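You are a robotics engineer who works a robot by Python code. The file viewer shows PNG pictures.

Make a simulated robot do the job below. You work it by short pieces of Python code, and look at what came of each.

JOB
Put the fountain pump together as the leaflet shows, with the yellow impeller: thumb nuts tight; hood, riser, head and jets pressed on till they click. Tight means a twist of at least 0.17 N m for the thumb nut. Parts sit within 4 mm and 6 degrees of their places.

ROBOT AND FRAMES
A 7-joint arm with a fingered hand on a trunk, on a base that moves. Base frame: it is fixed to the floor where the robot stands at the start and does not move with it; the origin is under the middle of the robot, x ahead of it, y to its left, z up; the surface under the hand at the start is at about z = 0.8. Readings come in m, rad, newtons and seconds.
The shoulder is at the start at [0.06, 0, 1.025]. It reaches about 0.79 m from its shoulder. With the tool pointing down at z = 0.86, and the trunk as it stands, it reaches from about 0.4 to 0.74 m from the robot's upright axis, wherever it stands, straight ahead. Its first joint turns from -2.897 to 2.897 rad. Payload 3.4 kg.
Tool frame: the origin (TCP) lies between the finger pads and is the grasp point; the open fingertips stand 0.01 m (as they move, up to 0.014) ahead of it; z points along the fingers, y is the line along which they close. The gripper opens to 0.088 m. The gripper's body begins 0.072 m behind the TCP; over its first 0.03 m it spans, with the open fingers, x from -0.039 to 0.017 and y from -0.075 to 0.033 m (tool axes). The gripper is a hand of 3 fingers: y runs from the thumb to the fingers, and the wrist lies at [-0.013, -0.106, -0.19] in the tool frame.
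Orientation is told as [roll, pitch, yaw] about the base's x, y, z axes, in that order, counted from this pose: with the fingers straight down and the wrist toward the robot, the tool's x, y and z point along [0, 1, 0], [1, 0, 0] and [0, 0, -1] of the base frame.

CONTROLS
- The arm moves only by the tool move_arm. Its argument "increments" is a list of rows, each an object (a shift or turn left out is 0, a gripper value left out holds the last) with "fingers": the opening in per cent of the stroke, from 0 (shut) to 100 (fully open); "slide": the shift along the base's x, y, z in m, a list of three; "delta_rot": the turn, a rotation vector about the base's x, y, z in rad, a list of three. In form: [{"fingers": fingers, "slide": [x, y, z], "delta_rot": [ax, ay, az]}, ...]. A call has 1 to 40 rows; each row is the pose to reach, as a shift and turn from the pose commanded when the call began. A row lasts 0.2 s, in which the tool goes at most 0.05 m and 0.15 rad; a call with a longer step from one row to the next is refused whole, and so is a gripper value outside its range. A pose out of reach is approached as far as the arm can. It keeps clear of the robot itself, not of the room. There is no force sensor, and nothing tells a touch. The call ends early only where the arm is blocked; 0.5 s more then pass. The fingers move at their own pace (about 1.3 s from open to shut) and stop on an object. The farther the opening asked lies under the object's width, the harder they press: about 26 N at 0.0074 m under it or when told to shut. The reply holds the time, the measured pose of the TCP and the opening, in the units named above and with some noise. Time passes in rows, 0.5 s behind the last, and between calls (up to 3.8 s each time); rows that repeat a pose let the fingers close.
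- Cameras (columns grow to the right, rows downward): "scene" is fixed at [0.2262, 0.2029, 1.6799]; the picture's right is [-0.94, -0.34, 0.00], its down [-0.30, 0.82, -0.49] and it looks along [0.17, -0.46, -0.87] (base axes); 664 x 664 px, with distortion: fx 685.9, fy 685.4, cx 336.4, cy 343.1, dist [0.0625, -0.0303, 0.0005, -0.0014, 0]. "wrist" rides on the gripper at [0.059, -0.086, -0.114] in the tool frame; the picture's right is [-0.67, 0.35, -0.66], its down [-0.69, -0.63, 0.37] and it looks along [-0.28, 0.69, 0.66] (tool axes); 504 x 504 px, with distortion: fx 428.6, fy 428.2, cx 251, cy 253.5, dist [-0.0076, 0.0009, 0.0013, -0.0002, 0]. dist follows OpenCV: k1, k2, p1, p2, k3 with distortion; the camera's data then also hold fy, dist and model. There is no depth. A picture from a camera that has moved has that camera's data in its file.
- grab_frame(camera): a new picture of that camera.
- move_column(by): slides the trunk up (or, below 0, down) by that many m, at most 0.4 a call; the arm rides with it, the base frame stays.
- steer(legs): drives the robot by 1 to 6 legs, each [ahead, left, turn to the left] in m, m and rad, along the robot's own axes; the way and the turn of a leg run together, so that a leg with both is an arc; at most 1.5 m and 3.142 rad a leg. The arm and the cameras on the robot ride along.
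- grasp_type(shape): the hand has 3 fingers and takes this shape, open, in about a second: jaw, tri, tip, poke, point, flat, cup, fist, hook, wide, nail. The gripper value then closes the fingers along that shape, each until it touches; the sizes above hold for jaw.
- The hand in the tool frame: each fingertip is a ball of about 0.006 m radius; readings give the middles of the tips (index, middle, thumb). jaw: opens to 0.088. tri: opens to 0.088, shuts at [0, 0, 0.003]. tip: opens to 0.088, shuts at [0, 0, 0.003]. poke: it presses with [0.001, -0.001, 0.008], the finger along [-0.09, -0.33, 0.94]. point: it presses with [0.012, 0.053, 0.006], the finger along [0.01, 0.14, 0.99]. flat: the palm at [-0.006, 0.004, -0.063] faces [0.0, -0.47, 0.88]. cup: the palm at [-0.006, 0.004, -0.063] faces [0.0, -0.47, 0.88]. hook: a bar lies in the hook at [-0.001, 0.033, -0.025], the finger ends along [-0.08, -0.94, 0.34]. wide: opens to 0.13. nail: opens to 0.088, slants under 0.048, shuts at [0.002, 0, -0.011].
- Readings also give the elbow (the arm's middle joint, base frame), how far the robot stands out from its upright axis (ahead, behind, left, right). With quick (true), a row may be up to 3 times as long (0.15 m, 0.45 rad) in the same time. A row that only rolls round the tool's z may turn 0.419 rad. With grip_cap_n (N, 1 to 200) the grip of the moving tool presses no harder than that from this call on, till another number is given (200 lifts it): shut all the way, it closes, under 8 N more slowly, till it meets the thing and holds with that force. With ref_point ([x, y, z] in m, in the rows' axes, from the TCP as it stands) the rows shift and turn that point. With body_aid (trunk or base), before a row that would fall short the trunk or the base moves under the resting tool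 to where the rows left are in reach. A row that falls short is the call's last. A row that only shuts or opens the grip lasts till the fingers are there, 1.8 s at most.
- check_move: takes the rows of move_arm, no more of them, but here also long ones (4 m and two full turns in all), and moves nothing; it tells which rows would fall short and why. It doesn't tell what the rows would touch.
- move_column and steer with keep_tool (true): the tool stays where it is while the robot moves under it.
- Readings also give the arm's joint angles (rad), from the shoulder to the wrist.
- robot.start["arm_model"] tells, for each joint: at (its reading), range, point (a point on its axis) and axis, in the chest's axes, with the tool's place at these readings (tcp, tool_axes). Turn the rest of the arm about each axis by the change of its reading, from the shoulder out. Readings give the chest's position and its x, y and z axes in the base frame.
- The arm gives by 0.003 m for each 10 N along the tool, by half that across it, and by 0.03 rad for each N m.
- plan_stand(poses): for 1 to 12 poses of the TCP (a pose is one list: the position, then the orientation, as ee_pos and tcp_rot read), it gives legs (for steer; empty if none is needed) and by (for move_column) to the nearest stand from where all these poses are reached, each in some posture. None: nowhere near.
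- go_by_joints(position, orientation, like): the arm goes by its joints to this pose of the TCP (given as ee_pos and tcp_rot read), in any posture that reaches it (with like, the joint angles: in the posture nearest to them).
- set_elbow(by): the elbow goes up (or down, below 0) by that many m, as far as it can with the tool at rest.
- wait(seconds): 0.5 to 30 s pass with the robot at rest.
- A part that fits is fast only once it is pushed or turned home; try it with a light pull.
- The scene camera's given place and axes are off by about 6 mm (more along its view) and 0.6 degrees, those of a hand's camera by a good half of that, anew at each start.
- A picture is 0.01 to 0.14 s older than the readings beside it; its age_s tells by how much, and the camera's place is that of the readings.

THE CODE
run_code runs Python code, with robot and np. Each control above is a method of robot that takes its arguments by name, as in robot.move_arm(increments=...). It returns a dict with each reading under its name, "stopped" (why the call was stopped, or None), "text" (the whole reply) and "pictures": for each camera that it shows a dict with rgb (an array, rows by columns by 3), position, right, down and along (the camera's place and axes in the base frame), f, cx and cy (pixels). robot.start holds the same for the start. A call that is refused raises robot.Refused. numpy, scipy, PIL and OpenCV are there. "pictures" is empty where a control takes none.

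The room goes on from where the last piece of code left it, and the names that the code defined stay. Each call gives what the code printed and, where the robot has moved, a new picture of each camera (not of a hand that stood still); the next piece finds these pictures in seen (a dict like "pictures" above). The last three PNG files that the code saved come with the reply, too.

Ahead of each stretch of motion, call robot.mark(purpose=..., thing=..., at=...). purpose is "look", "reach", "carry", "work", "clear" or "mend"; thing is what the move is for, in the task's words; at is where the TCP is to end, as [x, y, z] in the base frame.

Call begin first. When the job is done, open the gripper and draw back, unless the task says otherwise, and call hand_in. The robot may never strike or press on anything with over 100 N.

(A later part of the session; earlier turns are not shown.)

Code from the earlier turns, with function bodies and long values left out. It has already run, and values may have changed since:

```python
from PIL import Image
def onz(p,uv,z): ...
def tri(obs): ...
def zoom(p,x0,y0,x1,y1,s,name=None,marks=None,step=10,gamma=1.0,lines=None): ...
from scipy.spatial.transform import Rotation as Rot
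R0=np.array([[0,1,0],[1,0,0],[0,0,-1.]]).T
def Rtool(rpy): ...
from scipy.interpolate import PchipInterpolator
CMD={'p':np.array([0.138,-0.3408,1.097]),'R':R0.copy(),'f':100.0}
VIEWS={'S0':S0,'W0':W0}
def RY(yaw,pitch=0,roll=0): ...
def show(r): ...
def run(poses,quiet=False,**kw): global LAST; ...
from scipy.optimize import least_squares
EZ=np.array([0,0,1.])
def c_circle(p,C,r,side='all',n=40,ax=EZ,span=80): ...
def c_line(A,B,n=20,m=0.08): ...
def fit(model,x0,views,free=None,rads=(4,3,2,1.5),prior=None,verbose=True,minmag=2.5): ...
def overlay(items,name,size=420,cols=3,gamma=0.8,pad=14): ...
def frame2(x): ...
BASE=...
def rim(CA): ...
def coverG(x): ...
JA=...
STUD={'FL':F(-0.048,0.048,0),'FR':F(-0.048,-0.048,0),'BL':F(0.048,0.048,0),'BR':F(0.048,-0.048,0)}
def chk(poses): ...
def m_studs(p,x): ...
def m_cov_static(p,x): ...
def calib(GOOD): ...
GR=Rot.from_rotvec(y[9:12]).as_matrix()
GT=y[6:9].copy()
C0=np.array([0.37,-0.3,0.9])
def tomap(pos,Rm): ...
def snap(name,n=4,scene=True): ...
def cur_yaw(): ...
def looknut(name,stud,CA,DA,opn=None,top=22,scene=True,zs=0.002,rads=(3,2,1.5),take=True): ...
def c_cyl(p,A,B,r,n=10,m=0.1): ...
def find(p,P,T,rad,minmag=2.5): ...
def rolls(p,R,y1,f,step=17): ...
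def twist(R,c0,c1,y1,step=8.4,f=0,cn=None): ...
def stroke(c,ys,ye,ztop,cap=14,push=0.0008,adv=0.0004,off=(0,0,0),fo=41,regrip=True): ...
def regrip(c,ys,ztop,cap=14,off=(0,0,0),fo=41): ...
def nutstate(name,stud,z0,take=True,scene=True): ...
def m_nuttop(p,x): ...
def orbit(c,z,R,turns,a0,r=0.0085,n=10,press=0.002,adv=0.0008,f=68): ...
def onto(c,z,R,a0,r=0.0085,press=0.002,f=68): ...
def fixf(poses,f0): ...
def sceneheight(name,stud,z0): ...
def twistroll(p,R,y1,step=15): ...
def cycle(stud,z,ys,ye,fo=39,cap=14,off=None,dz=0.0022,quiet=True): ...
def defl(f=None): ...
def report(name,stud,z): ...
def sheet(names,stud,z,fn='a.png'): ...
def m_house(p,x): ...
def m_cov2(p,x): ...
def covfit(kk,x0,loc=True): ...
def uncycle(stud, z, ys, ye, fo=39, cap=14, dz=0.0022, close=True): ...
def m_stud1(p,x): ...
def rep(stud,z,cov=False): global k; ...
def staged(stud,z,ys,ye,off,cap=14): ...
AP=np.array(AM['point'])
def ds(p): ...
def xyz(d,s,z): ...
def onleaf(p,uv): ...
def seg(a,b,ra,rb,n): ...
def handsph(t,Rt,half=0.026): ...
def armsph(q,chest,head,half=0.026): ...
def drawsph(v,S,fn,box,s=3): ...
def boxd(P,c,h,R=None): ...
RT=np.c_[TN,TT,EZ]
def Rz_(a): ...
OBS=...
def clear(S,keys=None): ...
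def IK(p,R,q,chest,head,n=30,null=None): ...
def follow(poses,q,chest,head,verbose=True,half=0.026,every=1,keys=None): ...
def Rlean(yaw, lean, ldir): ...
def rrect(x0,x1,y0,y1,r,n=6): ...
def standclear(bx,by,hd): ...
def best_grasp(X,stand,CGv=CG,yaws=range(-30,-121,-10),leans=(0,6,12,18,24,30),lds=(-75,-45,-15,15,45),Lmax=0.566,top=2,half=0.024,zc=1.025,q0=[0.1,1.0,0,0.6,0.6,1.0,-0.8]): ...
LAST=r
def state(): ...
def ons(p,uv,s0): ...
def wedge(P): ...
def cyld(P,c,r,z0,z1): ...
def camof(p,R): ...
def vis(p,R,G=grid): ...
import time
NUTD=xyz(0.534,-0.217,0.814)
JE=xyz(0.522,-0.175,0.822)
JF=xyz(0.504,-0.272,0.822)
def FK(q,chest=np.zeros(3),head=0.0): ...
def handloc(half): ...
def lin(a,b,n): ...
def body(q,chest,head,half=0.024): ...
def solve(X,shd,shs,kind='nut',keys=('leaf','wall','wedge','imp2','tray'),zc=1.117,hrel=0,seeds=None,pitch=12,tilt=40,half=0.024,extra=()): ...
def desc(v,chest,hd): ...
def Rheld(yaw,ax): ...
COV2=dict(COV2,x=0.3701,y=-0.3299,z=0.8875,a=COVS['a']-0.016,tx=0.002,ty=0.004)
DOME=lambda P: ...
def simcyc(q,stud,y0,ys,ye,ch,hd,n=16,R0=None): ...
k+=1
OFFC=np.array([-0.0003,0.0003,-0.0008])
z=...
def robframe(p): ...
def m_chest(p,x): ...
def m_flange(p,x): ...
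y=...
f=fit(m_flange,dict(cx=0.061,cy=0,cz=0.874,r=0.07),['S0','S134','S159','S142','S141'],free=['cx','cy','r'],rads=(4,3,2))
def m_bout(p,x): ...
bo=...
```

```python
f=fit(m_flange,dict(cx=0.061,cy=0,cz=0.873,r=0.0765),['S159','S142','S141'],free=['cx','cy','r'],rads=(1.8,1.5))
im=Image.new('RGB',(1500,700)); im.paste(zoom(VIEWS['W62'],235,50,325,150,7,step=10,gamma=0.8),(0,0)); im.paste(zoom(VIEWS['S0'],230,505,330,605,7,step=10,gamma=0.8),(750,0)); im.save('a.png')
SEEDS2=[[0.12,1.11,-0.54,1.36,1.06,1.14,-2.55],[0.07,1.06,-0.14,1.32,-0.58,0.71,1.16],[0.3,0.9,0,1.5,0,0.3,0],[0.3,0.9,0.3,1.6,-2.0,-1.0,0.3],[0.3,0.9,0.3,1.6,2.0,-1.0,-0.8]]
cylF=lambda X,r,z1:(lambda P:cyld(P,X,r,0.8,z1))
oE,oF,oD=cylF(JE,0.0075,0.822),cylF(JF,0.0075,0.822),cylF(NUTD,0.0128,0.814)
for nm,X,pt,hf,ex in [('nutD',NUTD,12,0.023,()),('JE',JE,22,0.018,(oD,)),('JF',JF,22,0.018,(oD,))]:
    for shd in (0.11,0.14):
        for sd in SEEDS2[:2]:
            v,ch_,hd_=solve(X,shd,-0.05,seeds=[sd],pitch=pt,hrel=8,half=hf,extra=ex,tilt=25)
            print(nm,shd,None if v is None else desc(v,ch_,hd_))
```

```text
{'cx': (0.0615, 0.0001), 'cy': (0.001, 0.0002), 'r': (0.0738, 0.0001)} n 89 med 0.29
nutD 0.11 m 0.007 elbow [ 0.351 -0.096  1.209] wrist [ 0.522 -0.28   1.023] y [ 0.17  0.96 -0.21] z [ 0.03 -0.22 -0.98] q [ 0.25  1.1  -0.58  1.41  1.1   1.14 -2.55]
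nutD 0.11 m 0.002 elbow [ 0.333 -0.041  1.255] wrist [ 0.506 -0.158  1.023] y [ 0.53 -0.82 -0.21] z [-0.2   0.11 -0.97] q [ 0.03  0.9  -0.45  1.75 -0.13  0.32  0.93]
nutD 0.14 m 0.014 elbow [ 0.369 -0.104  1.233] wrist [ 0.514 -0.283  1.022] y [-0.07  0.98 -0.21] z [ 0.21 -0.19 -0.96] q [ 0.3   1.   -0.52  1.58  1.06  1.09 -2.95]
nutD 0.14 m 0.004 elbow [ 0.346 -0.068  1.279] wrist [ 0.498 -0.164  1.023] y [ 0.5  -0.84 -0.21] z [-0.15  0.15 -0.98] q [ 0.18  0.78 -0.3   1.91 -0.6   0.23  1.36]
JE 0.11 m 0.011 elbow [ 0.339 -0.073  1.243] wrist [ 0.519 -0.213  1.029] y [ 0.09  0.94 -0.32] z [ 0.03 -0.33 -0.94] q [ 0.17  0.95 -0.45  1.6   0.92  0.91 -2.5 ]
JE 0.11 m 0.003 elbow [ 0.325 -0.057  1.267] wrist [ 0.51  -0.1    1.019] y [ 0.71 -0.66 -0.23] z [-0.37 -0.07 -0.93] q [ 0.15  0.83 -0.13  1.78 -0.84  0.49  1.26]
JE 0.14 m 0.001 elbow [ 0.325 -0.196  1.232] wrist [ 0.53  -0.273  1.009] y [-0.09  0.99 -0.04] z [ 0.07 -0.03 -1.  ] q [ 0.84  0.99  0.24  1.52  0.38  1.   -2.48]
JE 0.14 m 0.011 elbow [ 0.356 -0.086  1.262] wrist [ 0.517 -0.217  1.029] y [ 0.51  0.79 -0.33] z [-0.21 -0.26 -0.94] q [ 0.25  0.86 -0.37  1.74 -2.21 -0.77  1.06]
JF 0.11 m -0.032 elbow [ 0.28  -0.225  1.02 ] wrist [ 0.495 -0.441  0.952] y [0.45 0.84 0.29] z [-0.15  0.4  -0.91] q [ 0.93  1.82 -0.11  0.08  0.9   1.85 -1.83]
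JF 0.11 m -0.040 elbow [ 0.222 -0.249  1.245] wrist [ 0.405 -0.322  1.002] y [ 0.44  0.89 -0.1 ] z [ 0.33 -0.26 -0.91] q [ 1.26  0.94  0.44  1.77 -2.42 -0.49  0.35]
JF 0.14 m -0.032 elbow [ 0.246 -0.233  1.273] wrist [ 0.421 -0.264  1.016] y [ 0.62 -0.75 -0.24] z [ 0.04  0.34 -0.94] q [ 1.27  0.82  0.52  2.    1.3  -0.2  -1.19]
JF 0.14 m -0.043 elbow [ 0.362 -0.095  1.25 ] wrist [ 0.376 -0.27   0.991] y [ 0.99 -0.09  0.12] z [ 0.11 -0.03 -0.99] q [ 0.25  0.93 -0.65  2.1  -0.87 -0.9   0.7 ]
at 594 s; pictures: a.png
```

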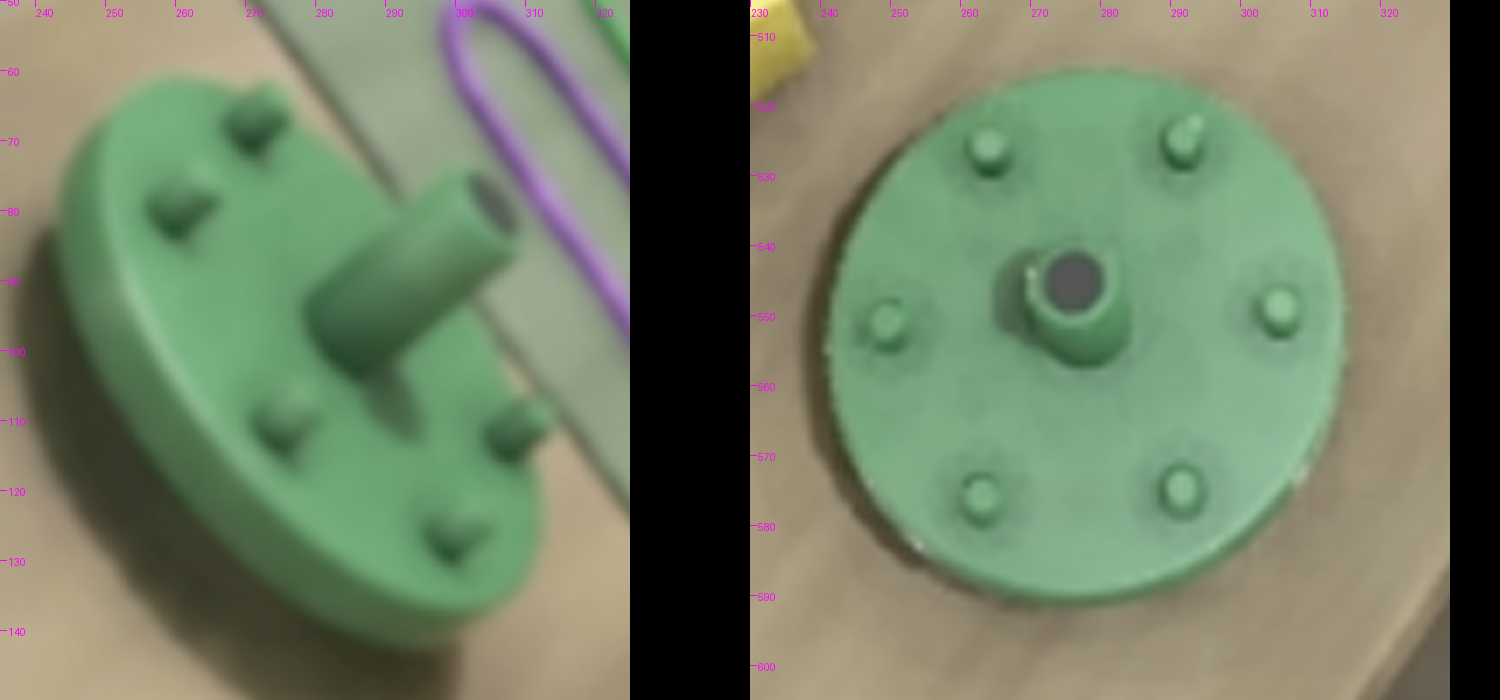

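```python
print(tri([(VIEWS['W62'],np.array([305.3,79.2])),(VIEWS['S0'],np.array([276.2,545.2]))]))
def RTab(yaw,pitch=0,roll=0):
    # yaw: direction of tool y from the table's normal (deg, left +); pitch: fingers down +; roll about y: tip toward tool +x
    R=RY(yaw-14.78); R=R@Rot.from_rotvec([np.radians(pitch),0,0]).as_matrix()@Rot.from_rotvec([0,np.radians(roll),0]).as_matrix(); return R
print(np.round(RTab(90,15,0).T@RT,2))
def seeds_for(X,shd,shs,hrel,yaws=(80,60,-60,-80),pitch=12):
    hd=np.radians(hrel-14.78); chest=xyz(shd,shs,1.117)-Rz_(hd)@AP[1]; out=[]
    for y in yaws:
        R=RTab(y,pitch); p=X.copy(); p[2]=0.813; w=p+R@np.array([-0.013,-0.106,-0.19]); dv=Rz_(hd).T@(w-xyz(shd,shs,1.117)); q1=-np.arctan2(dv[1],dv[0])
        for w0 in ([0.8,1.0,-2.3] if y>0 else [-0.5,0.6,1.2],[-2.2,-0.9,0.8] if y>0 else [2.4,-0.6,-1.6]):
            q,e=IK(p,R,[q1,0.9,0,1.6]+w0,chest,hd,60); out.append(q)
    return out
for nm,X,pt,hf,ex in [('nutD',NUTD,12,0.023,()),('JE',JE,22,0.018,(oD,)),('JF',JF,22,0.018,(oD,))]:
    for shd in (0.14,):
        for sd in seeds_for(X,shd,-0.05,8,yaws=(75,-70),pitch=pt):
            v,ch_,hd_=solve(X,shd,-0.05,seeds=[sd],pitch=pt,hrel=8,half=hf,extra=ex,tilt=25)
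            print(nm,shd,None if v is None else desc(v,ch_,hd_))
```

```text
(array([0.3589, 0.05  , 0.8557]), [array([0.04, 0.04]), array([0.04, 0.02])])
[[-1.    0.    0.  ]
 [ 0.    0.97 -0.26]
 [-0.   -0.26 -0.97]]
nutD 0.14 m 0.011 elbow [ 0.346 -0.148  1.248] wrist [ 0.518 -0.279  1.023] y [ 0.31  0.93 -0.21] z [-0.03 -0.21 -0.98] q [ 0.56  0.92 -0.16  1.58  0.77  0.87 -2.35]
nutD 0.14 m 0.011 elbow [ 0.346 -0.148  1.248] wrist [ 0.518 -0.279  1.023] y [ 0.32  0.93 -0.21] z [-0.03 -0.21 -0.98] q [ 0.56  0.92 -0.16  1.58 -2.37 -0.87  0.79]
nutD 0.14 m 0.004 elbow [ 0.35  -0.05   1.274] wrist [ 0.497 -0.164  1.023] y [ 0.5  -0.84 -0.21] z [-0.14  0.16 -0.98] q [ 0.07  0.81 -0.42  1.92 -0.24  0.19  1.05]
nutD 0.14 m 0.004 elbow [ 0.349 -0.054  1.275] wrist [ 0.497 -0.164  1.023] y [ 0.5  -0.84 -0.21] z [-0.14  0.16 -0.98] q [ 0.1   0.8  -0.39  1.92  2.81 -0.2  -2.01]
JE 0.14 m 0.012 elbow [ 0.333 -0.143  1.269] wrist [ 0.519 -0.217  1.029] y [ 0.49  0.81 -0.33] z [-0.2  -0.26 -0.94] q [ 0.6   0.82  0.05  1.73  0.48  0.63 -1.83]
JE 0.14 m 0.012 elbow [ 0.337 -0.135  1.269] wrist [ 0.519 -0.217  1.029] y [ 0.49  0.81 -0.33] z [-0.2  -0.26 -0.94] q [ 0.55  0.82 -0.01  1.73 -2.59 -0.64  1.27]
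JE 0.14 m 0.000 elbow [ 0.341 -0.041  1.285] wrist [ 0.493 -0.109  1.021] y [ 0.32 -0.93 -0.17] z [-0.09  0.15 -0.98] q [ 0.05  0.75 -0.28  1.99 -0.82  0.34  1.89]
JE 0.14 m 0.001 elbow [ 0.34  -0.061  1.286] wrist [ 0.495 -0.102  1.018] y [ 0.36 -0.92 -0.14] z [-0.12  0.1  -0.99] q [ 0.17  0.74 -0.12  1.98  2.08 -0.45 -1.11]
JF 0.14 m 0.014 elbow [ 0.366 -0.121  1.23 ] wrist [ 0.514 -0.309  1.029] y [-0.24  0.91 -0.32] z [ 0.15 -0.3  -0.94] q [ 0.37  1.01 -0.51  1.51  0.79  1.08 -2.95]
JF 0.14 m 0.015 elbow [ 0.375 -0.105  1.219] wrist [ 0.513 -0.311  1.029] y [-0.27  0.91 -0.32] z [ 0.17 -0.28 -0.94] q [ 0.28  1.06 -0.64  1.51 -2.22 -1.14  0.08]
JF 0.14 m 0.015 elbow [ 0.371 -0.024  1.238] wrist [ 0.515 -0.191  1.017] y [ 0.56 -0.79 -0.24] z [-0.42 -0.02 -0.91] q [-0.06  0.98 -0.67  1.79  0.09  0.38  0.52]
JF 0.14 m 0.015 elbow [ 0.364 -0.054  1.254] wrist [ 0.515 -0.191  1.017] y [ 0.56 -0.79 -0.24] z [-0.42 -0.02 -0.91] q [ 0.09  0.91 -0.49  1.78  2.81 -0.4  -2.29]
at 594 s; pictures: none, as the robot has not moved
```

```python
print(JA)
HR=np.radians(8); UA=np.array([np.cos(HR),np.sin(HR)]); UC=np.array([-np.sin(HR),np.cos(HR)]); HD=HR-np.radians(14.78)
def standat(a,c): v=a*UA+c*UC; return xyz(v[0],v[1],0)
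DEEP=standat(0.068,-0.072)+EZ*1.116; print(DEEP,ds(DEEP),ds(DEEP+Rz_(HD)@AP[1]))
KEYS=('leaf','wall','wedge','imp2')
def margin(q,chest,hd,half,keys=KEYS,detail=False):
    B,r,t,Rt,P=body(q,chest,hd,half); c={k_:(OBS[k_](B)-r) for k_ in keys}
    if detail: return {k_:(round(float(v.min()),4),int(v.argmin())) for k_,v in c.items()}
    return np.concatenate(list(c.values()))
def qup(p,R,chest,hd,swivel=0.0,wr=(0.8,1.0,-2.3)):
    w=p+R@np.array([-0.013,-0.106,-0.19]); dv=Rz_(hd).T@(w-(chest+Rz_(hd)@AP[1])); return IK(p,R,[-np.arctan2(dv[1],dv[0])+swivel*0.7,0.9,swivel,1.6]+list(wr),chest,hd,80)
for nm,X,hf,zt in [('D',NUTD,0.023,0.814),('E',JE,0.017,0.813),('F',JF,0.017,0.813)]:
    for pitch in (6,10,14):
        best=[]
        for yaw in range(50,111,10):
            for roll in (-15,-10,-5,0,5,10):
                R=RTab(yaw,pitch,roll); p=X.copy(); p[2]=zt
                for sw in (0,-0.4):
                    q,e=qup(p,R,DEEP,HD,sw)
                    if e<1e-3 and q[6]>-2.8: best.append((margin(q,DEEP,HD,hf).min()-0.00015*abs(roll),yaw,roll,sw,q))
        best.sort(key=lambda a:-a[0]); b=best[0]; print(nm,pitch,'yaw',b[1],'roll',b[2],'sw',b[3],margin(b[4],DEEP,HD,hf,detail=True),np.round(b[4],2))
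```

```text
{'x': np.float64(0.4649768892199452), 'y': np.float64(-0.23881626240117812), 'z': np.float64(0.8219440208503839), 'rb': np.float64(0.0017786234995897945), 'rt': np.float64(0.00178333637981079), 'r': np.float64(0.00740766544366875), 'h': np.float64(0.021941602225759204), 'hc': 0.008}
[ 0.3143 -0.1468  1.116 ] [ 0.0774 -0.0618  1.116 ] [ 0.1379 -0.0533  1.1163]
D 6 yaw 70 roll 0 sw -0.4 {'leaf': (0.0066, 22), 'wall': (0.0099, 57), 'wedge': (0.0078, 73), 'imp2': (0.0649, 48)} [ 0.52  0.99 -0.27  1.51  0.92  1.03 -2.41]
D 10 yaw 80 roll -5 sw -0.4 {'leaf': (0.01, 23), 'wall': (0.0109, 33), 'wedge': (0.0099, 73), 'imp2': (0.061, 48)} [ 0.48  0.95 -0.27  1.56  0.87  0.97 -2.57]
D 14 yaw 80 roll -5 sw 0 {'leaf': (0.0104, 23), 'wall': (0.0093, 33), 'wedge': (0.0127, 73), 'imp2': (0.0597, 48)} [ 0.6   0.9  -0.08  1.59  0.65  0.83 -2.43]
E 6 yaw 90 roll -5 sw -0.4 {'leaf': (0.0094, 23), 'wall': (0.0107, 33), 'wedge': (0.0084, 73), 'imp2': (0.0243, 48)} [ 0.45  0.93 -0.23  1.62  0.86  1.02 -2.69]
E 10 yaw 90 roll -5 sw -0.4 {'leaf': (0.0122, 23), 'wall': (0.0108, 33), 'wedge': (0.0097, 73), 'imp2': (0.0228, 48)} [ 0.4   0.9  -0.26  1.66  0.85  0.96 -2.68]
E 14 yaw 90 roll -5 sw 0 {'leaf': (0.0118, 23), 'wall': (0.0119, 33), 'wedge': (0.0108, 73), 'imp2': (0.0215, 48)} [ 0.53  0.85 -0.06  1.7   0.63  0.81 -2.53]
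F 6 yaw 90 roll 0 sw -0.4 {'leaf': (-0.001, 22), 'wall': (0.0121, 33), 'wedge': (0.01, 72), 'imp2': (0.1208, 57)} [ 0.63  1.09 -0.27  1.3   0.7   1.25 -2.63]
F 10 yaw 80 roll 5 sw -0.4 {'leaf': (0.0046, 22), 'wall': (0.0085, 33), 'wedge': (0.0051, 73), 'imp2': (0.1193, 48)} [ 0.58  1.08 -0.33  1.33  0.73  1.19 -2.43]
F 14 yaw 90 roll 0 sw -0.4 {'leaf': (0.0081, 23), 'wall': (0.0122, 33), 'wedge': (0.0062, 73), 'imp2': (0.1178, 57)} [ 0.54  1.02 -0.32  1.43  0.69  1.09 -2.62]
at 594 s; pictures: none, as the robot has not moved
```

```python
def IK1(p,R,q,chest,head,n=4):
    q=np.array(q,float)
    for i in range(n):
        P,A,t,Rt=FK(q,chest,head); M=R@Rt.T; e=np.r_[p-t,0.1*np.array([M[2,1]-M[1,2],M[0,2]-M[2,0],M[1,0]-M[0,1]])]
        if e@e<1e-10: break
        J=np.r_[np.cross(A,t-P).T,0.2*A.T]; q=q+J.T@np.linalg.solve(J@J.T+1e-6*np.eye(6),e)
    return q
ZK=np.array([0.0,0.05,0.12,0.2,0.31])
def pathposes(g,x,n=16):
    # g: grasp (d,s,z,yaw,pitch,roll); x: offsets (4 knots x 5)
    K=np.vstack([np.zeros(5),x.reshape(4,5)]); f=PchipInterpolator(ZK,K); out=[]
    for h in np.linspace(0,ZK[-1],n):
        o=f(h); out.append((xyz(g[0]+o[0]*0.01,g[1]+o[1]*0.03,g[2]+h),RTab(g[3]+o[2]*10,g[4]+o[3]*10,g[5]+o[4]*10)))
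    return out
def pathq(g,x,q,chest,hd):
    out=[]
    for p,R in pathposes(g,x): q=IK1(p,R,q,chest,hd); out.append(q)
    return out
def planlift(g,q,chest,hd,half,top,x0=None):
    def res(x):
        qs=pathq(g,x,q,chest,hd); r=[np.maximum(0.016-margin(a,chest,hd,half),0).reshape(4,-1).max(1)**2*1e4*3 for a in qs[1:]]
        r+=[np.maximum(np.abs(a[5:])-np.array([1.85,2.85]),0)*10 for a in qs]
        K=np.vstack([np.zeros(5),x.reshape(4,5)]); sl=np.diff(K,axis=0)/np.diff(ZK)[:,None]*0.05
        tp=np.array([(top[0]-g[0])/0.01,(top[1]-g[1])/0.03,(top[2]-g[3])/10,(top[3]-g[4])/10,(top[4]-g[5])/10])
        return np.concatenate(r+[0.25*sl.ravel(),0.3*np.diff(sl,axis=0).ravel(),0.15*(K[-1]-tp)])
    s=least_squares(res,np.zeros(20) if x0 is None else x0,diff_step=None,x_scale=1.0,max_nfev=25); qs=pathq(g,s.x,q,chest,hd)
    return s.x,qs
GR_={'D':np.array([0.534,-0.217,0.814,80,10,-5.]),'E':np.array([0.522,-0.175,0.813,88,10,-5.]),'F':np.array([0.504,-0.272,0.8135,90,14,0.])}
PL={}; t0=time.time()
for nm,hf in (('E',0.017),('F',0.017),('D',0.023)):
    g=GR_[nm]; q,e=qup(xyz(*g[:3]),RTab(*g[3:]),DEEP,HD,-0.4); x,qs=planlift(g,q,DEEP,HD,hf,(0.50,g[1],70,0,0)); PL[nm]=(x,qs)
    print(nm,round(time.time()-t0),np.round(x.reshape(4,5),1).tolist()); print('  margins',[round(float(margin(a,DEEP,HD,hf).min())*1000) for a in qs],'qtop',np.round(qs[-1],2),'qbot',np.round(qs[0],2))
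```

```text
E 10 [[0.2, 0.0, 0.8, 0.5, -0.3], [0.2, 0.1, 1.5, 0.8, -0.4], [-0.3, 0.1, 1.2, 0.6, -0.2], [-1.3, 0.1, -0.3, -0.2, 0.1]]
  margins [7, 14, 15, 15, 15, 15, 15, 14, 15, 15, 16, 17, 19, 21, 25, 31] qtop [ 0.26  0.3  -0.46  1.5   0.6   1.58 -2.15] qbot [ 0.4   0.9  -0.26  1.67  0.87  0.94 -2.66]
F 23 [[0.5, -0.3, 1.0, 0.1, -0.5], [1.1, -0.3, 1.7, 0.3, -0.8], [1.0, -0.2, 1.3, 0.1, -0.7], [0.4, -0.1, -0.2, -0.6, -0.4]]
  margins [6, 14, 16, 15, 15, 15, 14, 14, 15, 16, 16, 17, 18, 21, 24, 28] qtop [ 0.57  0.56 -0.42  1.14  0.63  1.79 -2.33] qbot [ 0.54  1.02 -0.32  1.43  0.69  1.1  -2.62]
D 37 [[0.1, 0.1, 0.8, 0.5, -0.5], [0.1, 0.1, 1.8, 0.9, -0.6], [-0.6, 0.1, 1.6, 0.8, -0.4], [-2.1, 0.1, 0.5, -0.1, 0.1]]
  margins [10, 14, 16, 16, 15, 15, 15, 14, 15, 15, 16, 16, 18, 20, 24, 28] qtop [ 0.37  0.38 -0.45  1.38  0.6   1.63 -2.21] qbot [ 0.48  0.95 -0.27  1.56  0.87  0.97 -2.57]
at 594 s; pictures: none, as the robot has not moved
```

```python
q,ch,hd=state(); ch2=ch+EZ*0.091; qtop=PL['E'][1][-1]
for s in np.linspace(0,1,9):
    a=q*(1-s)+qtop*s; B,r,t,Rt,P=body(a,ch2,hd); print(round(s,2),'tcp',np.round(ds(t),3),'z axis',np.round(Rt[:,2],2),{k_:round(float((OBS[k_](B)-r).min()),3) for k_ in ('leaf','pump')},'elbow z',round(P[3][2],2))
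```

```text
0.0 tcp [ 0.226 -0.175  0.989] z axis [-0. -0. -1.] {'leaf': 0.129, 'pump': 0.052} elbow z 1.34
0.12 tcp [ 0.201 -0.178  1.04 ] z axis [-0.16  0.09 -0.98] {'leaf': 0.167, 'pump': 0.099} elbow z 1.36
0.25 tcp [ 0.177 -0.168  1.086] z axis [-0.32  0.14 -0.94] {'leaf': 0.192, 'pump': 0.141} elbow z 1.37
0.38 tcp [ 0.159 -0.149  1.122] z axis [-0.47  0.13 -0.87] {'leaf': 0.21, 'pump': 0.176} elbow z 1.37
0.5 tcp [ 0.152 -0.125  1.145] z axis [-0.58  0.04 -0.81] {'leaf': 0.219, 'pump': 0.204} elbow z 1.38
0.62 tcp [ 0.157 -0.102  1.154] z axis [-0.61 -0.1  -0.79] {'leaf': 0.217, 'pump': 0.22} elbow z 1.38
0.75 tcp [ 0.175 -0.079  1.149] z axis [-0.52 -0.23 -0.83] {'leaf': 0.204, 'pump': 0.231} elbow z 1.37
0.88 tcp [ 0.202 -0.058  1.135] z axis [-0.3  -0.26 -0.92] {'leaf': 0.19, 'pump': 0.235} elbow z 1.36
1.0 tcp [ 0.237 -0.036  1.122] z axis [ 0.03 -0.15 -0.99] {'leaf': 0.17, 'pump': 0.231} elbow z 1.35
at 594 s; pictures: none, as the robot has not moved
```

```python
def rpy(R): return [float(a) for a in Rot.from_matrix(R@R0.T).as_euler('xyz')]
def ridealong(r,b0):
    global LAST
    b1=r['robot x, y, heading']; Rd=Rz_(b1[2]-b0[2]); CMD['p']=Rd@(CMD['p']-np.array([b0[0],b0[1],0]))+np.array([b1[0],b1[1],0]); CMD['R']=Rd@CMD['R']; LAST=r
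def drive_to(P,hd,keep=False,b0=None):
    global LAST
    b0=LAST['robot x, y, heading'] if b0 is None else b0; th=hd-b0[2]; dl=Rz_(b0[2]+th/2).T@np.array([P[0]-b0[0],P[1]-b0[1],0]); t0=LAST['t']
    r=robot.steer(legs=[[float(dl[0]),float(dl[1]),float(th)]],**({'keep_tool':True} if keep else {}))
    if keep: LAST=r
    else: ridealong(r,b0)
    b=r['robot x, y, heading']; v=ds(np.array([b[0],b[1],0]))[:2]
    print('base',b,'a %.4f c %.4f hrel %.2f'%(v@UA,v@UC,np.degrees(b[2])+14.78),'dt %.1f'%(r['t']-t0),'stopped',r['stopped'],'stands out',r['stands out']); return r
def byjoints(q):
    global LAST
    _,ch,hd=state(); P,A,t,Rt=FK(q,ch,hd); r=robot.go_by_joints(position=[float(a) for a in t],orientation=rpy(Rt),like=[float(a) for a in q]); LAST=r; CMD['p'],CMD['R']=t,Rt; show(r); return r
print(R0, np.round(Rtool(rpy(RY(70)))-RY(70),6).max())
robot.mark(purpose='clear',thing='third thumb nut',at=[0.428,-0.294,0.99])
p=CMD['p']; run([(p,CMD['R'],34),(p+EZ*0.001,RY(-93),40)],grip_cap_n=14)
r=robot.move_column(by=0.09); LAST=r; CMD['p']=CMD['p']+EZ*0.09; print(r['text'])
robot.mark(purpose='reach',thing='jet behind the leaflet',at=[float(a) for a in JE-EZ*0.009])
byjoints(qtop)
drive_to(standat(-0.235,-0.074),HD)
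kk=str(k); k+=1; snap(kk,n=8)
zoom(VIEWS['S'+kk],250,400,664,664,3.6,name='a.png',step=20,gamma=0.55)
```

```text
[[ 0.  1.  0.]
 [ 1.  0.  0.]
 [ 0.  0. -1.]] 0.0
t 596.2 ee [0.428, -0.2935, 0.9006] rot [ -0.1  -0.2 -92.9] w 0.034 cmd [ 0.4286 -0.2954  0.9014] stopped None q [-1.693, -0.415, -2.168, 2.032, -1.248, 0.953, 1.874]
t: 597.8
ee_pos: [0.4272, -0.2931, 0.9905]
tcp_rot: [0.0, -0.002, -1.619]
gripper_width: 0.034
shape: jaw
fingertips: [[0.0051, 0.0235, 0.0038], [-0.0103, 0.023, 0.0028], [-0.0002, -0.024, 0.0026]]
joint angles: [-1.712, -0.407, -2.19, 2.033, -1.239, 0.942, 1.874]
elbow: [0.1698, -0.1071, 1.3471]
trunk travel left (down, up): [-0.588, 0.002]
robot x, y, heading: [0.0646, 0.0112, -0.004]
stands out: [0.446, 0.276, 0.265, 0.356]
chest position: [0.0638, 0.0115, 1.1149]
chest axes: [[1.0, -0.0058, 0.0004], [0.0058, 1.0, 0.0], [-0.0004, 0.0, 1.0]]
t 601.9 ee [0.4754, -0.1611, 1.1212] rot [-3.7  8.  77.1] w 0.034 cmd [ 0.475  -0.1607  1.1219] stopped None q [0.234, 0.309, -0.494, 1.503, 0.611, 1.587, -2.157]
base [0.0152, -0.1215, -0.124] a -0.2320 c -0.0821 hrel 7.68 dt 1.6 stopped None stands out [0.455, 0.266, 0.28, 0.307]
at 603 s; pictures: scene, wrist, a.png
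```

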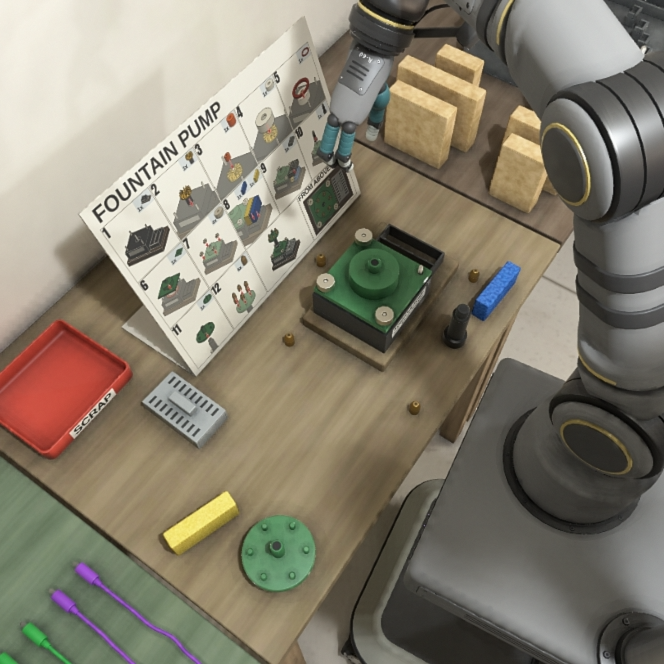

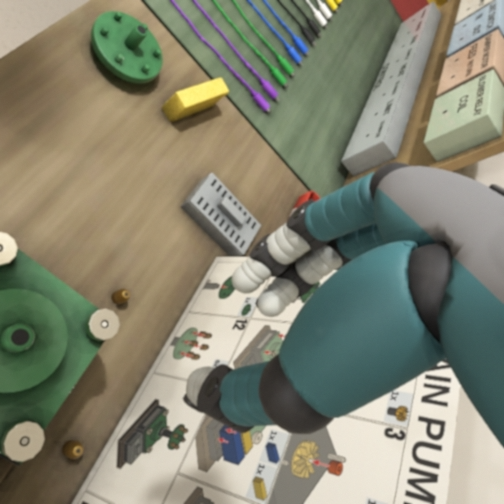

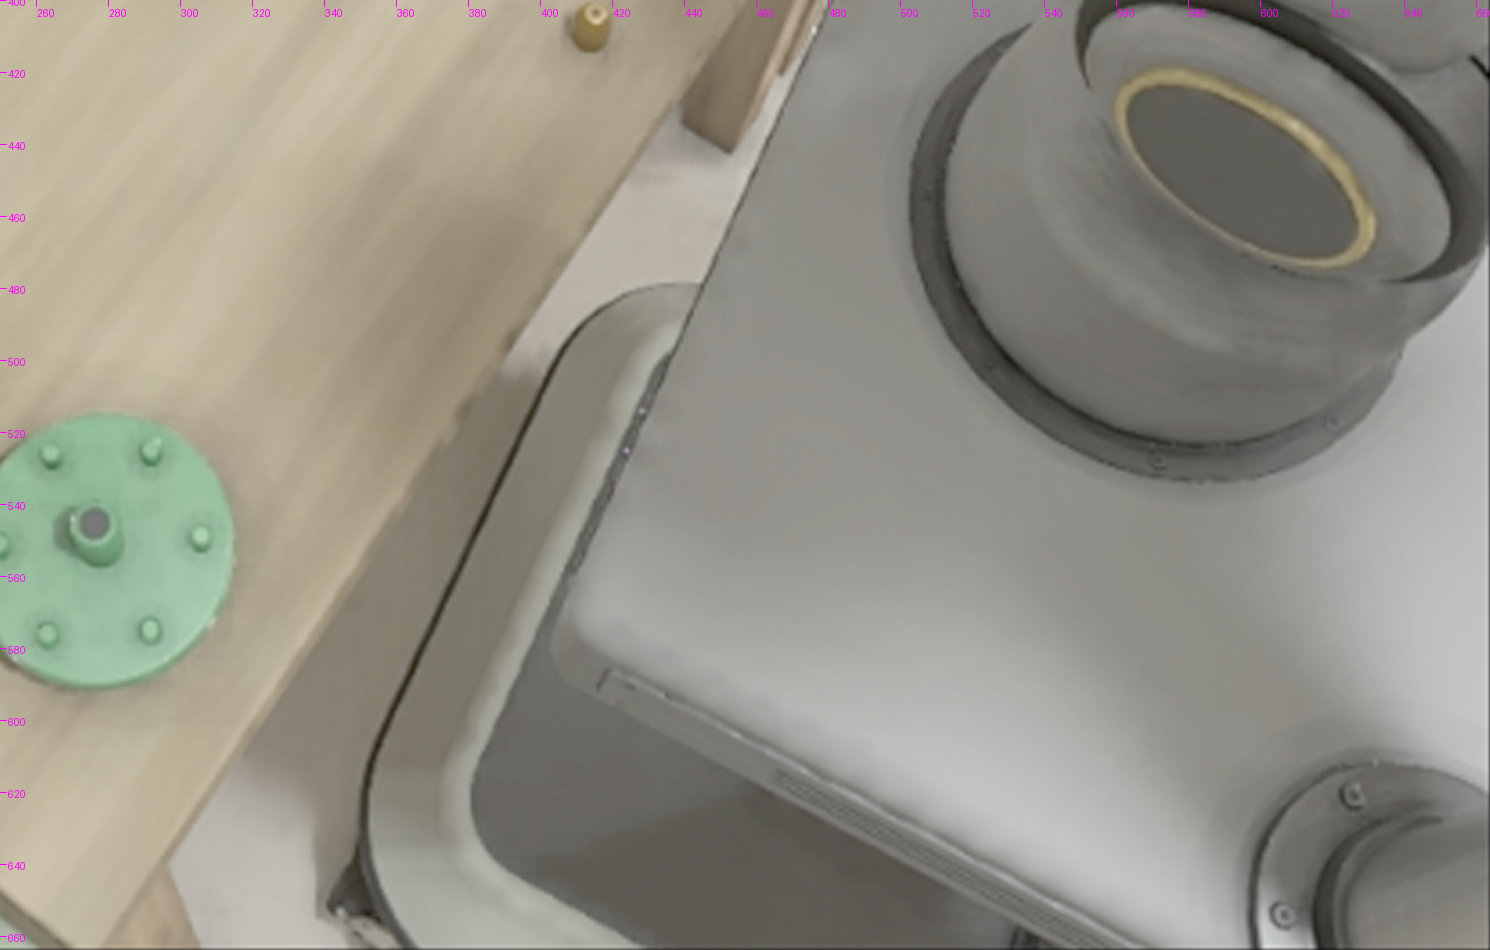

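```python
S=VIEWS['S160']; F=robframe(S); b=S['rd']['robot x, y, heading']
def torob(X,b=b): return Rz_(b[2]).T@(GR.T@(X-C0-GT)+C0-np.array([b[0],b[1],0]))
def onry(p,uv,y0):
    o=torob(p['position']); a=torob(onz(p,uv,0.5)); return o+(a-o)*(y0-o[1])/(a[1]-o[1])
for nm,uv,zs in [('top-left edge',(474,613),(0.95,0.955)),('bottom-left edge',(465,621),(0.87,0.88)),('front edge',(420,530),(0.92,0.95)),('front edge',(460,445),(0.92,0.95)),('caster tip',(341,652),(0.0,0.05,0.1)),('caster b',(347,663),(0.0,0.05,0.1)),('body corner',(351,630),(0.1,0.2)),('body corner',(363,663),(0.1,0.2)),('deck left',(428,662),(0.28,0.3,0.32))]:
    print(nm,[np.round(torob(onz(S,uv,z)),3) for z in zs])
print('camera in robot frame',torob(S['position']))
zoom(S,330,560,470,664,10,name='a.png',step=10,gamma=0.5)
def m_bout2(p,x):
    F=robframe(p); r=x['r']; L=[]
    for sg in (-1,1):
        a=np.radians(np.linspace(0,90 if sg<0 else 60,14)); pts=[F(x['xf']-r+r*np.cos(t),sg*(x['w']-r+r*np.sin(t)),x['z']) for t in a]
        L+=[c_line(pts[i],pts[i+1],2,0.25) for i in range(13)]
    return L+[c_line(F(x['xf'],-x['w']+r,x['z']),F(x['xf'],x['w']-r,x['z']),30)]
bo2=fit(m_bout2,dict(bo),['S160'],free=['xf','w','r','z'],rads=(6,4,3,2))
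overlay([('S160',m_bout2,bo2)],'b.png',size=900,pad=10,gamma=0.6)
```

```text
top-left edge [array([0.095, 0.195, 0.95 ]), array([0.095, 0.196, 0.955])]
bottom-left edge [array([0.092, 0.19 , 0.87 ]), array([0.093, 0.192, 0.88 ])]
front edge [array([0.175, 0.137, 0.92 ]), array([0.175, 0.146, 0.95 ])]
front edge [array([0.174, 0.025, 0.92 ]), array([0.174, 0.038, 0.95 ])]
caster tip [array([0.231, 0.203, 0.   ]), array([0.229, 0.208, 0.05 ]), array([0.227, 0.212, 0.1  ])]
caster b [array([0.209, 0.217, 0.   ]), array([0.208, 0.221, 0.05 ]), array([0.207, 0.225, 0.1  ])]
body corner [array([0.228, 0.165, 0.1  ]), array([0.224, 0.177, 0.2  ])]
body corner [array([0.178, 0.209, 0.1  ]), array([0.177, 0.218, 0.2  ])]
deck left [array([0.071, 0.169, 0.28 ]), array([0.073, 0.171, 0.3  ]), array([0.074, 0.174, 0.32 ])]
camera in robot frame [0.1684 0.353  1.6823]
{'xf': (0.2373, 0.0002), 'w': (0.2123, 0.0017), 'r': (0.0867, 0.0031), 'z': (0.1723, 0.0016)} n 77 med 0.37
at 603 s; pictures: a.png, b.png
```

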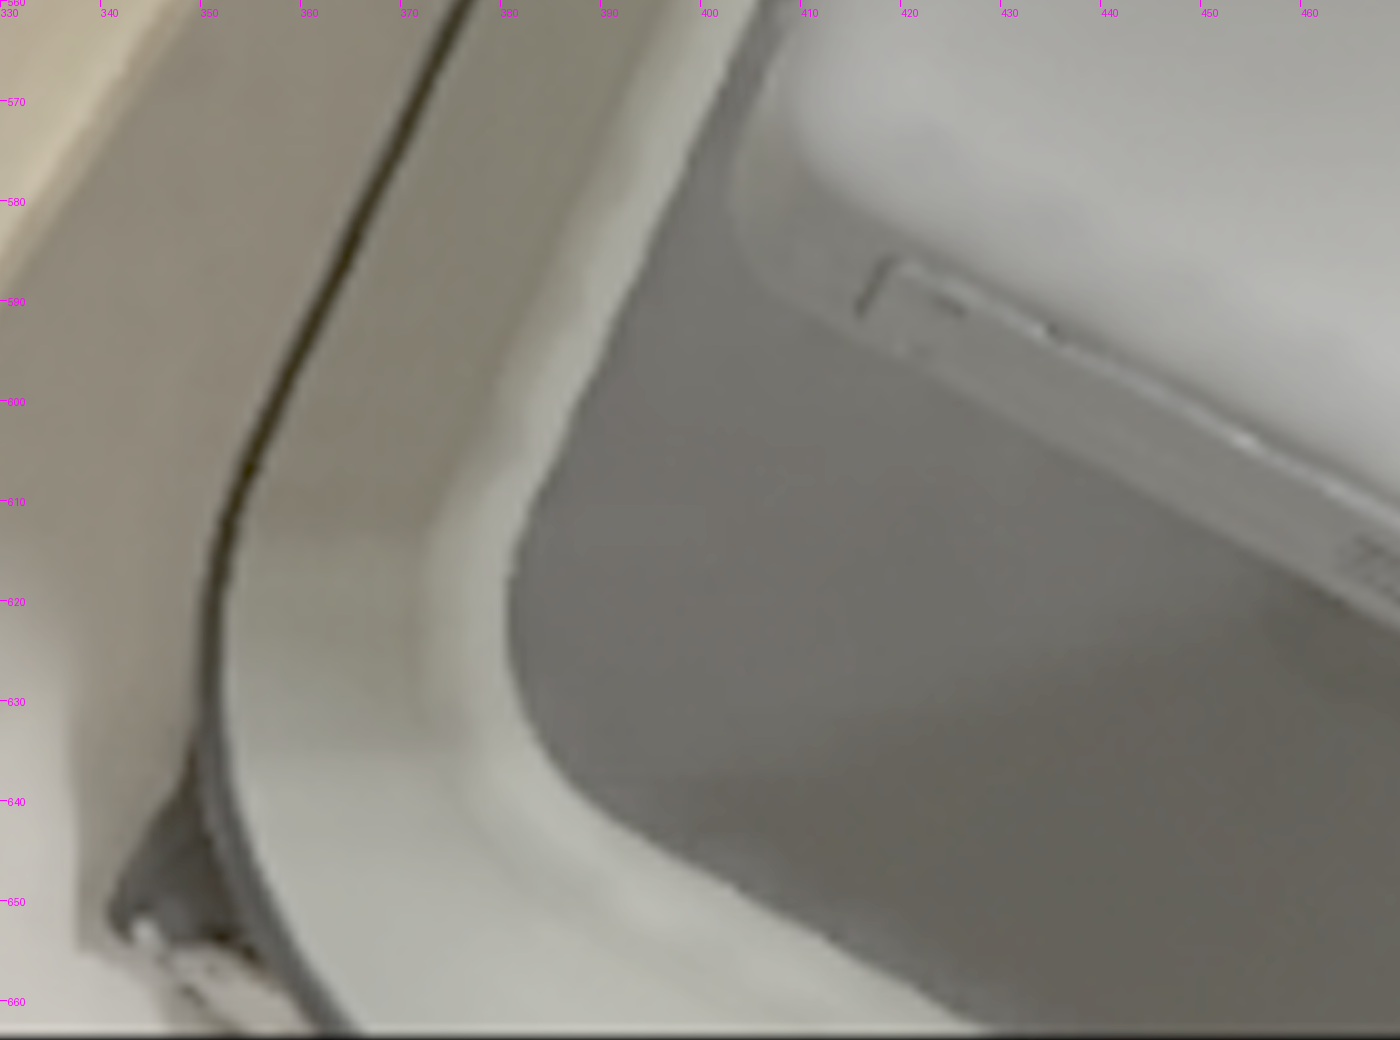

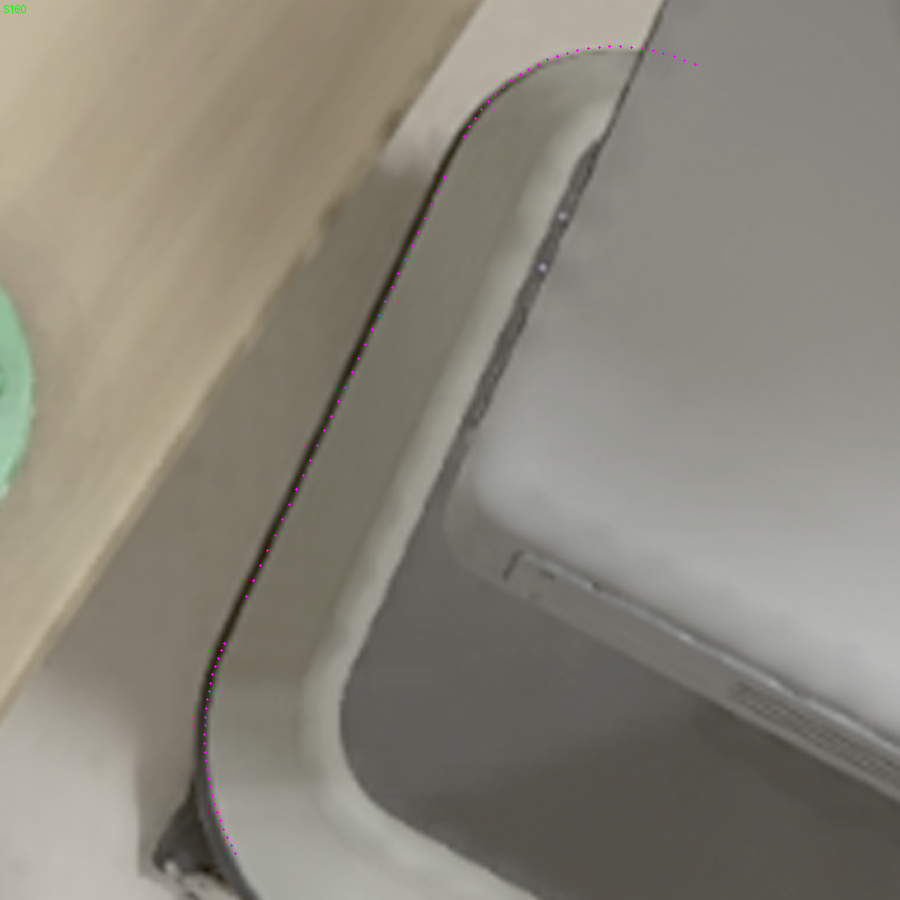

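```python
drive_to(standat(-0.135,-0.084),HD)
kk=str(k); k+=1; snap(kk,n=8)
zoom(VIEWS['S'+kk],250,540,410,664,9,name='a.png',step=10,gamma=0.5)
```

```text
base [0.1112, -0.129, -0.111] a -0.1358 c -0.0782 hrel 8.42 dt 1.2 stopped None stands out [0.454, 0.25, 0.28, 0.306]
at 605 s; pictures: scene, wrist, a.png
```

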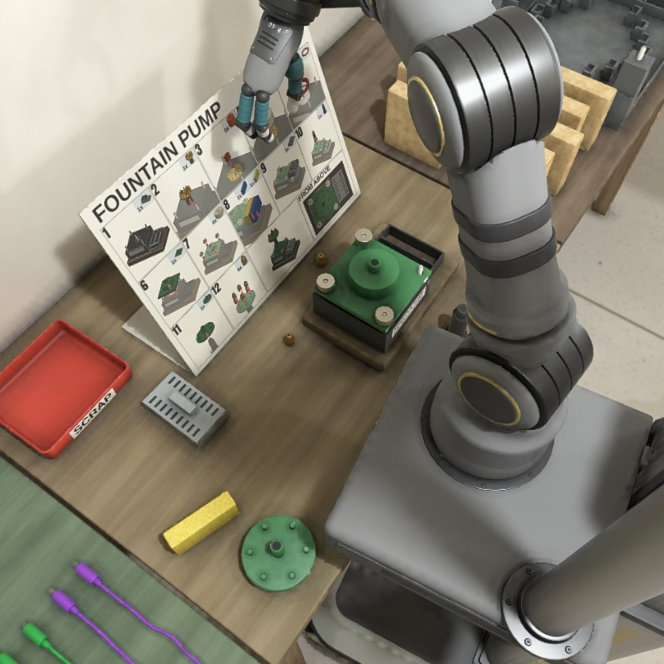

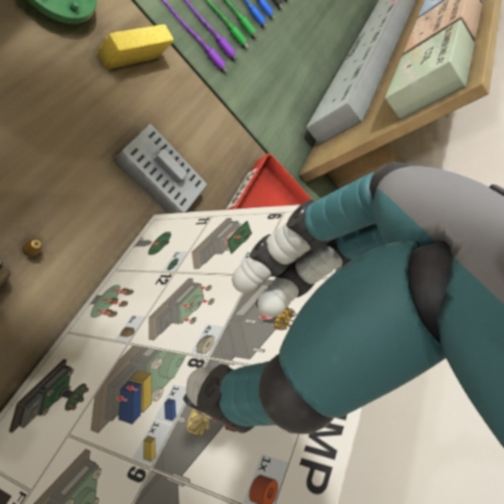

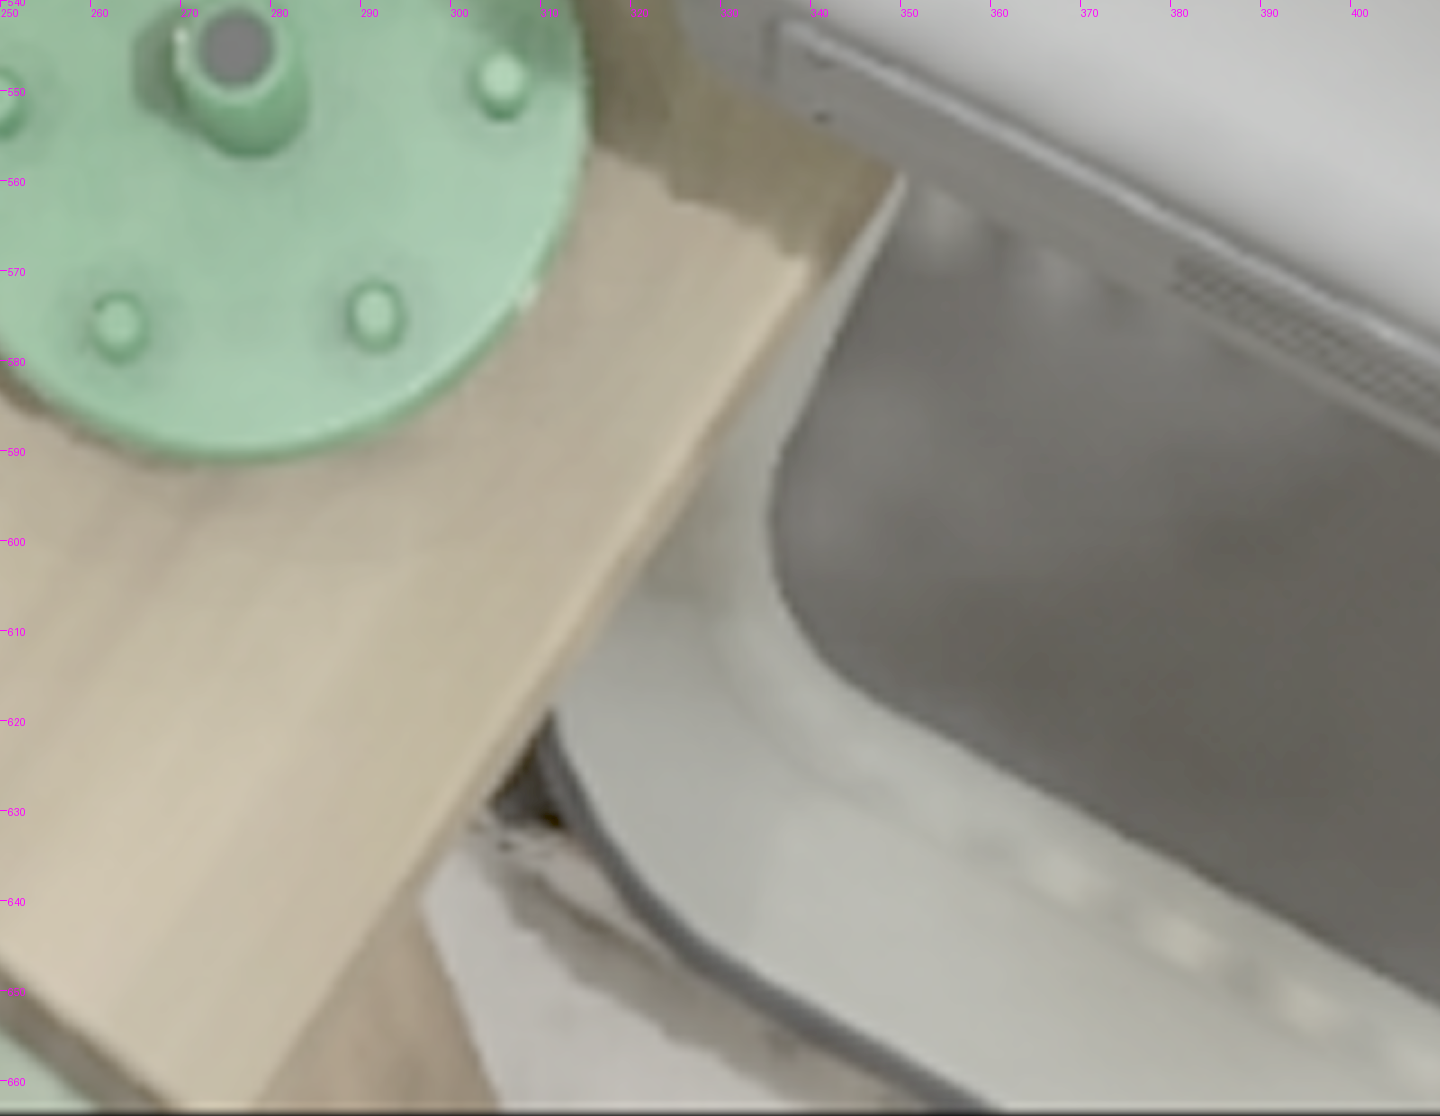

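```python
S=VIEWS['S161']; b=S['rd']['robot x, y, heading']
def ac(X): v=ds(X)[:2]; return np.round([v@UA,v@UC],3)
for nm,uv,zs in [('wheel tip',(303,631),(0.03,0.08,0.12)),('hub',(308,637),(0.03,0.08,0.12)),('hub2',(321,644),(0.03,0.08,0.12)),('bumper',(340,655),(0.08,0.13,0.18)),('bumper',(358,663.5),(0.08,0.13,0.18))]:
    print(nm,[(np.round(torob(onz(S,uv,z),b),3).tolist(),ac(onz(S,uv,z)).tolist()) for z in zs])
print('leg edge',[ac(onz(S,(305.3,663),z)) for z in (0,0.05,0.1)],'leg back corner',ac(xyz(0.078,0.181,0)))
print('housing corner',ac(frame2(BASE)(-0.062,0.062,0.875)),'plate',ac(coverG(COV2)[0](-0.06,0.06,0)),'FL',ac(STUD['FL']),'BL',ac(STUD['BL']))
for v in ('S160','S161'):
    y=fit(lambda p,x:[c_line(robframe(p)(0.16,x['yr'],0.962),robframe(p)(0.135,x['yr'],0.962),10),c_line(robframe(p)(-0.06,x['yr'],0.962),robframe(p)(-0.09,x['yr'],0.962),10)],dict(yr=-0.098),[v],free=['yr'],rads=(5,3,2))
```

```text
wheel tip [([0.231, 0.2, 0.03], [0.093, 0.122]), ([0.226, 0.205, 0.08], [0.088, 0.127]), ([0.222, 0.208, 0.12], [0.085, 0.13])]
hub [([0.215, 0.206, 0.03], [0.077, 0.128]), ([0.211, 0.21, 0.08], [0.073, 0.132]), ([0.207, 0.214, 0.12], [0.07, 0.136])]
hub2 [([0.183, 0.205, 0.03], [0.045, 0.127]), ([0.18, 0.21, 0.08], [0.042, 0.131]), ([0.177, 0.213, 0.12], [0.039, 0.135])]
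bumper [([0.134, 0.21, 0.08], [-0.004, 0.132]), ([0.132, 0.215, 0.13], [-0.005, 0.136]), ([0.13, 0.219, 0.18], [-0.007, 0.14])]
bumper [([0.093, 0.208, 0.08], [-0.045, 0.129]), ([0.093, 0.212, 0.13], [-0.045, 0.133]), ([0.092, 0.216, 0.18], [-0.046, 0.137])]
leg edge [array([0.06 , 0.174]), array([0.057, 0.177]), array([0.053, 0.179])] leg back corner [0.102 0.168]
housing corner [ 0.091 -0.178] plate [ 0.094 -0.179] FL [ 0.103 -0.194] BL [ 0.199 -0.206]
{'yr': (-0.094, 0.0004)} n 1 med 0.0
{'yr': (-0.0935, 0.0001)} n 20 med 0.12
at 605 s; pictures: none, as the robot has not moved
```

```python
CL=-0.064
def base_ac():
    b=LAST['robot x, y, heading']; v=ds(np.array([b[0],b[1],0]))[:2]; return v@UA,v@UC,np.degrees(b[2])+14.78
r=drive_to(standat(-0.092,CL),HD)
a_,c_,h_=base_ac()
if not r['stopped'] and -0.072<c_<-0.056:
    r=drive_to(standat(-0.012,CL),HD)
kk=str(k); k+=1; snap(kk,n=4)
print(margin(*state(),0.023,detail=True))
```

```text
base [0.1591, -0.1161, -0.12] a -0.0897 c -0.0598 hrel 7.90 dt 1.0 stopped None stands out [0.454, 0.275, 0.279, 0.307]
base [0.2306, -0.1303, -0.114] a -0.0171 c -0.0655 hrel 8.25 dt 1.4 stopped None stands out [0.456, 0.278, 0.279, 0.306]
{'leaf': (0.0196, 53), 'wall': (0.1101, 33), 'wedge': (0.084, 53), 'imp2': (0.2704, 62)}
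at 607 s; pictures: scene, wrist
```

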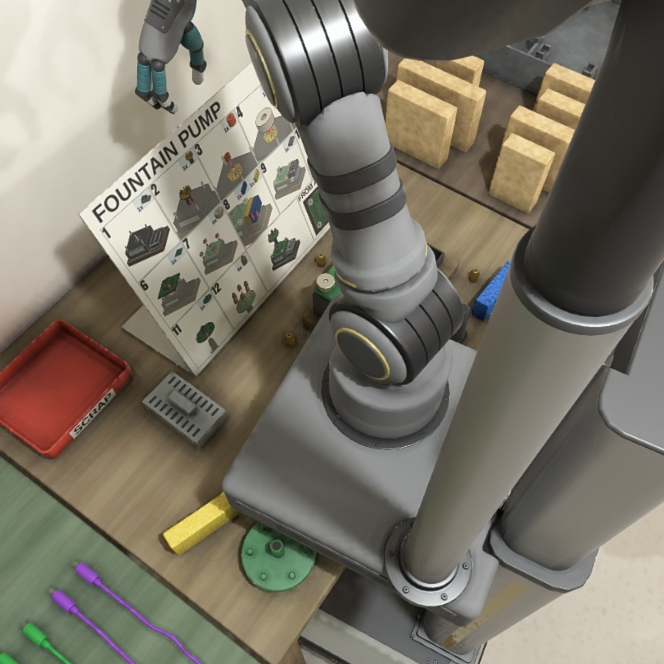

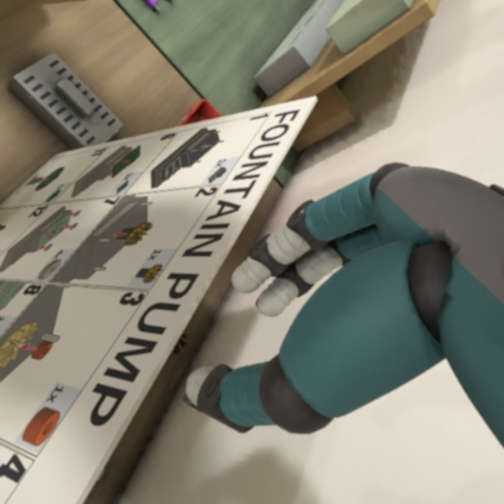

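```python
S=VIEWS['S162']; b=S['rd']['robot x, y, heading']
zoom(S,380,480,620,664,6,name='a.png',step=20,gamma=0.6)
for nm,uv,zs in [('foot plate corner',(412,631),(0.28,0.3,0.32)),('column foot',(422,622),(0.3,0.32)),('shelf rear left',(478,622),(0.88,0.95)),('collar',(489,540),(1.0,1.1,1.15))]:
    print(nm,[np.round(torob(onz(S,uv,z),b),3).tolist() for z in zs])
```

```text
foot plate corner [[-0.095, 0.118, 0.28], [-0.094, 0.121, 0.3], [-0.093, 0.124, 0.32]]
column foot [[-0.105, 0.098, 0.3], [-0.104, 0.102, 0.32]]
shelf rear left [[-0.133, 0.17, 0.88], [-0.125, 0.184, 0.95]]
collar [[-0.102, 0.12, 1.0], [-0.094, 0.152, 1.1], [-0.089, 0.168, 1.15]]
at 607 s; pictures: a.png
```

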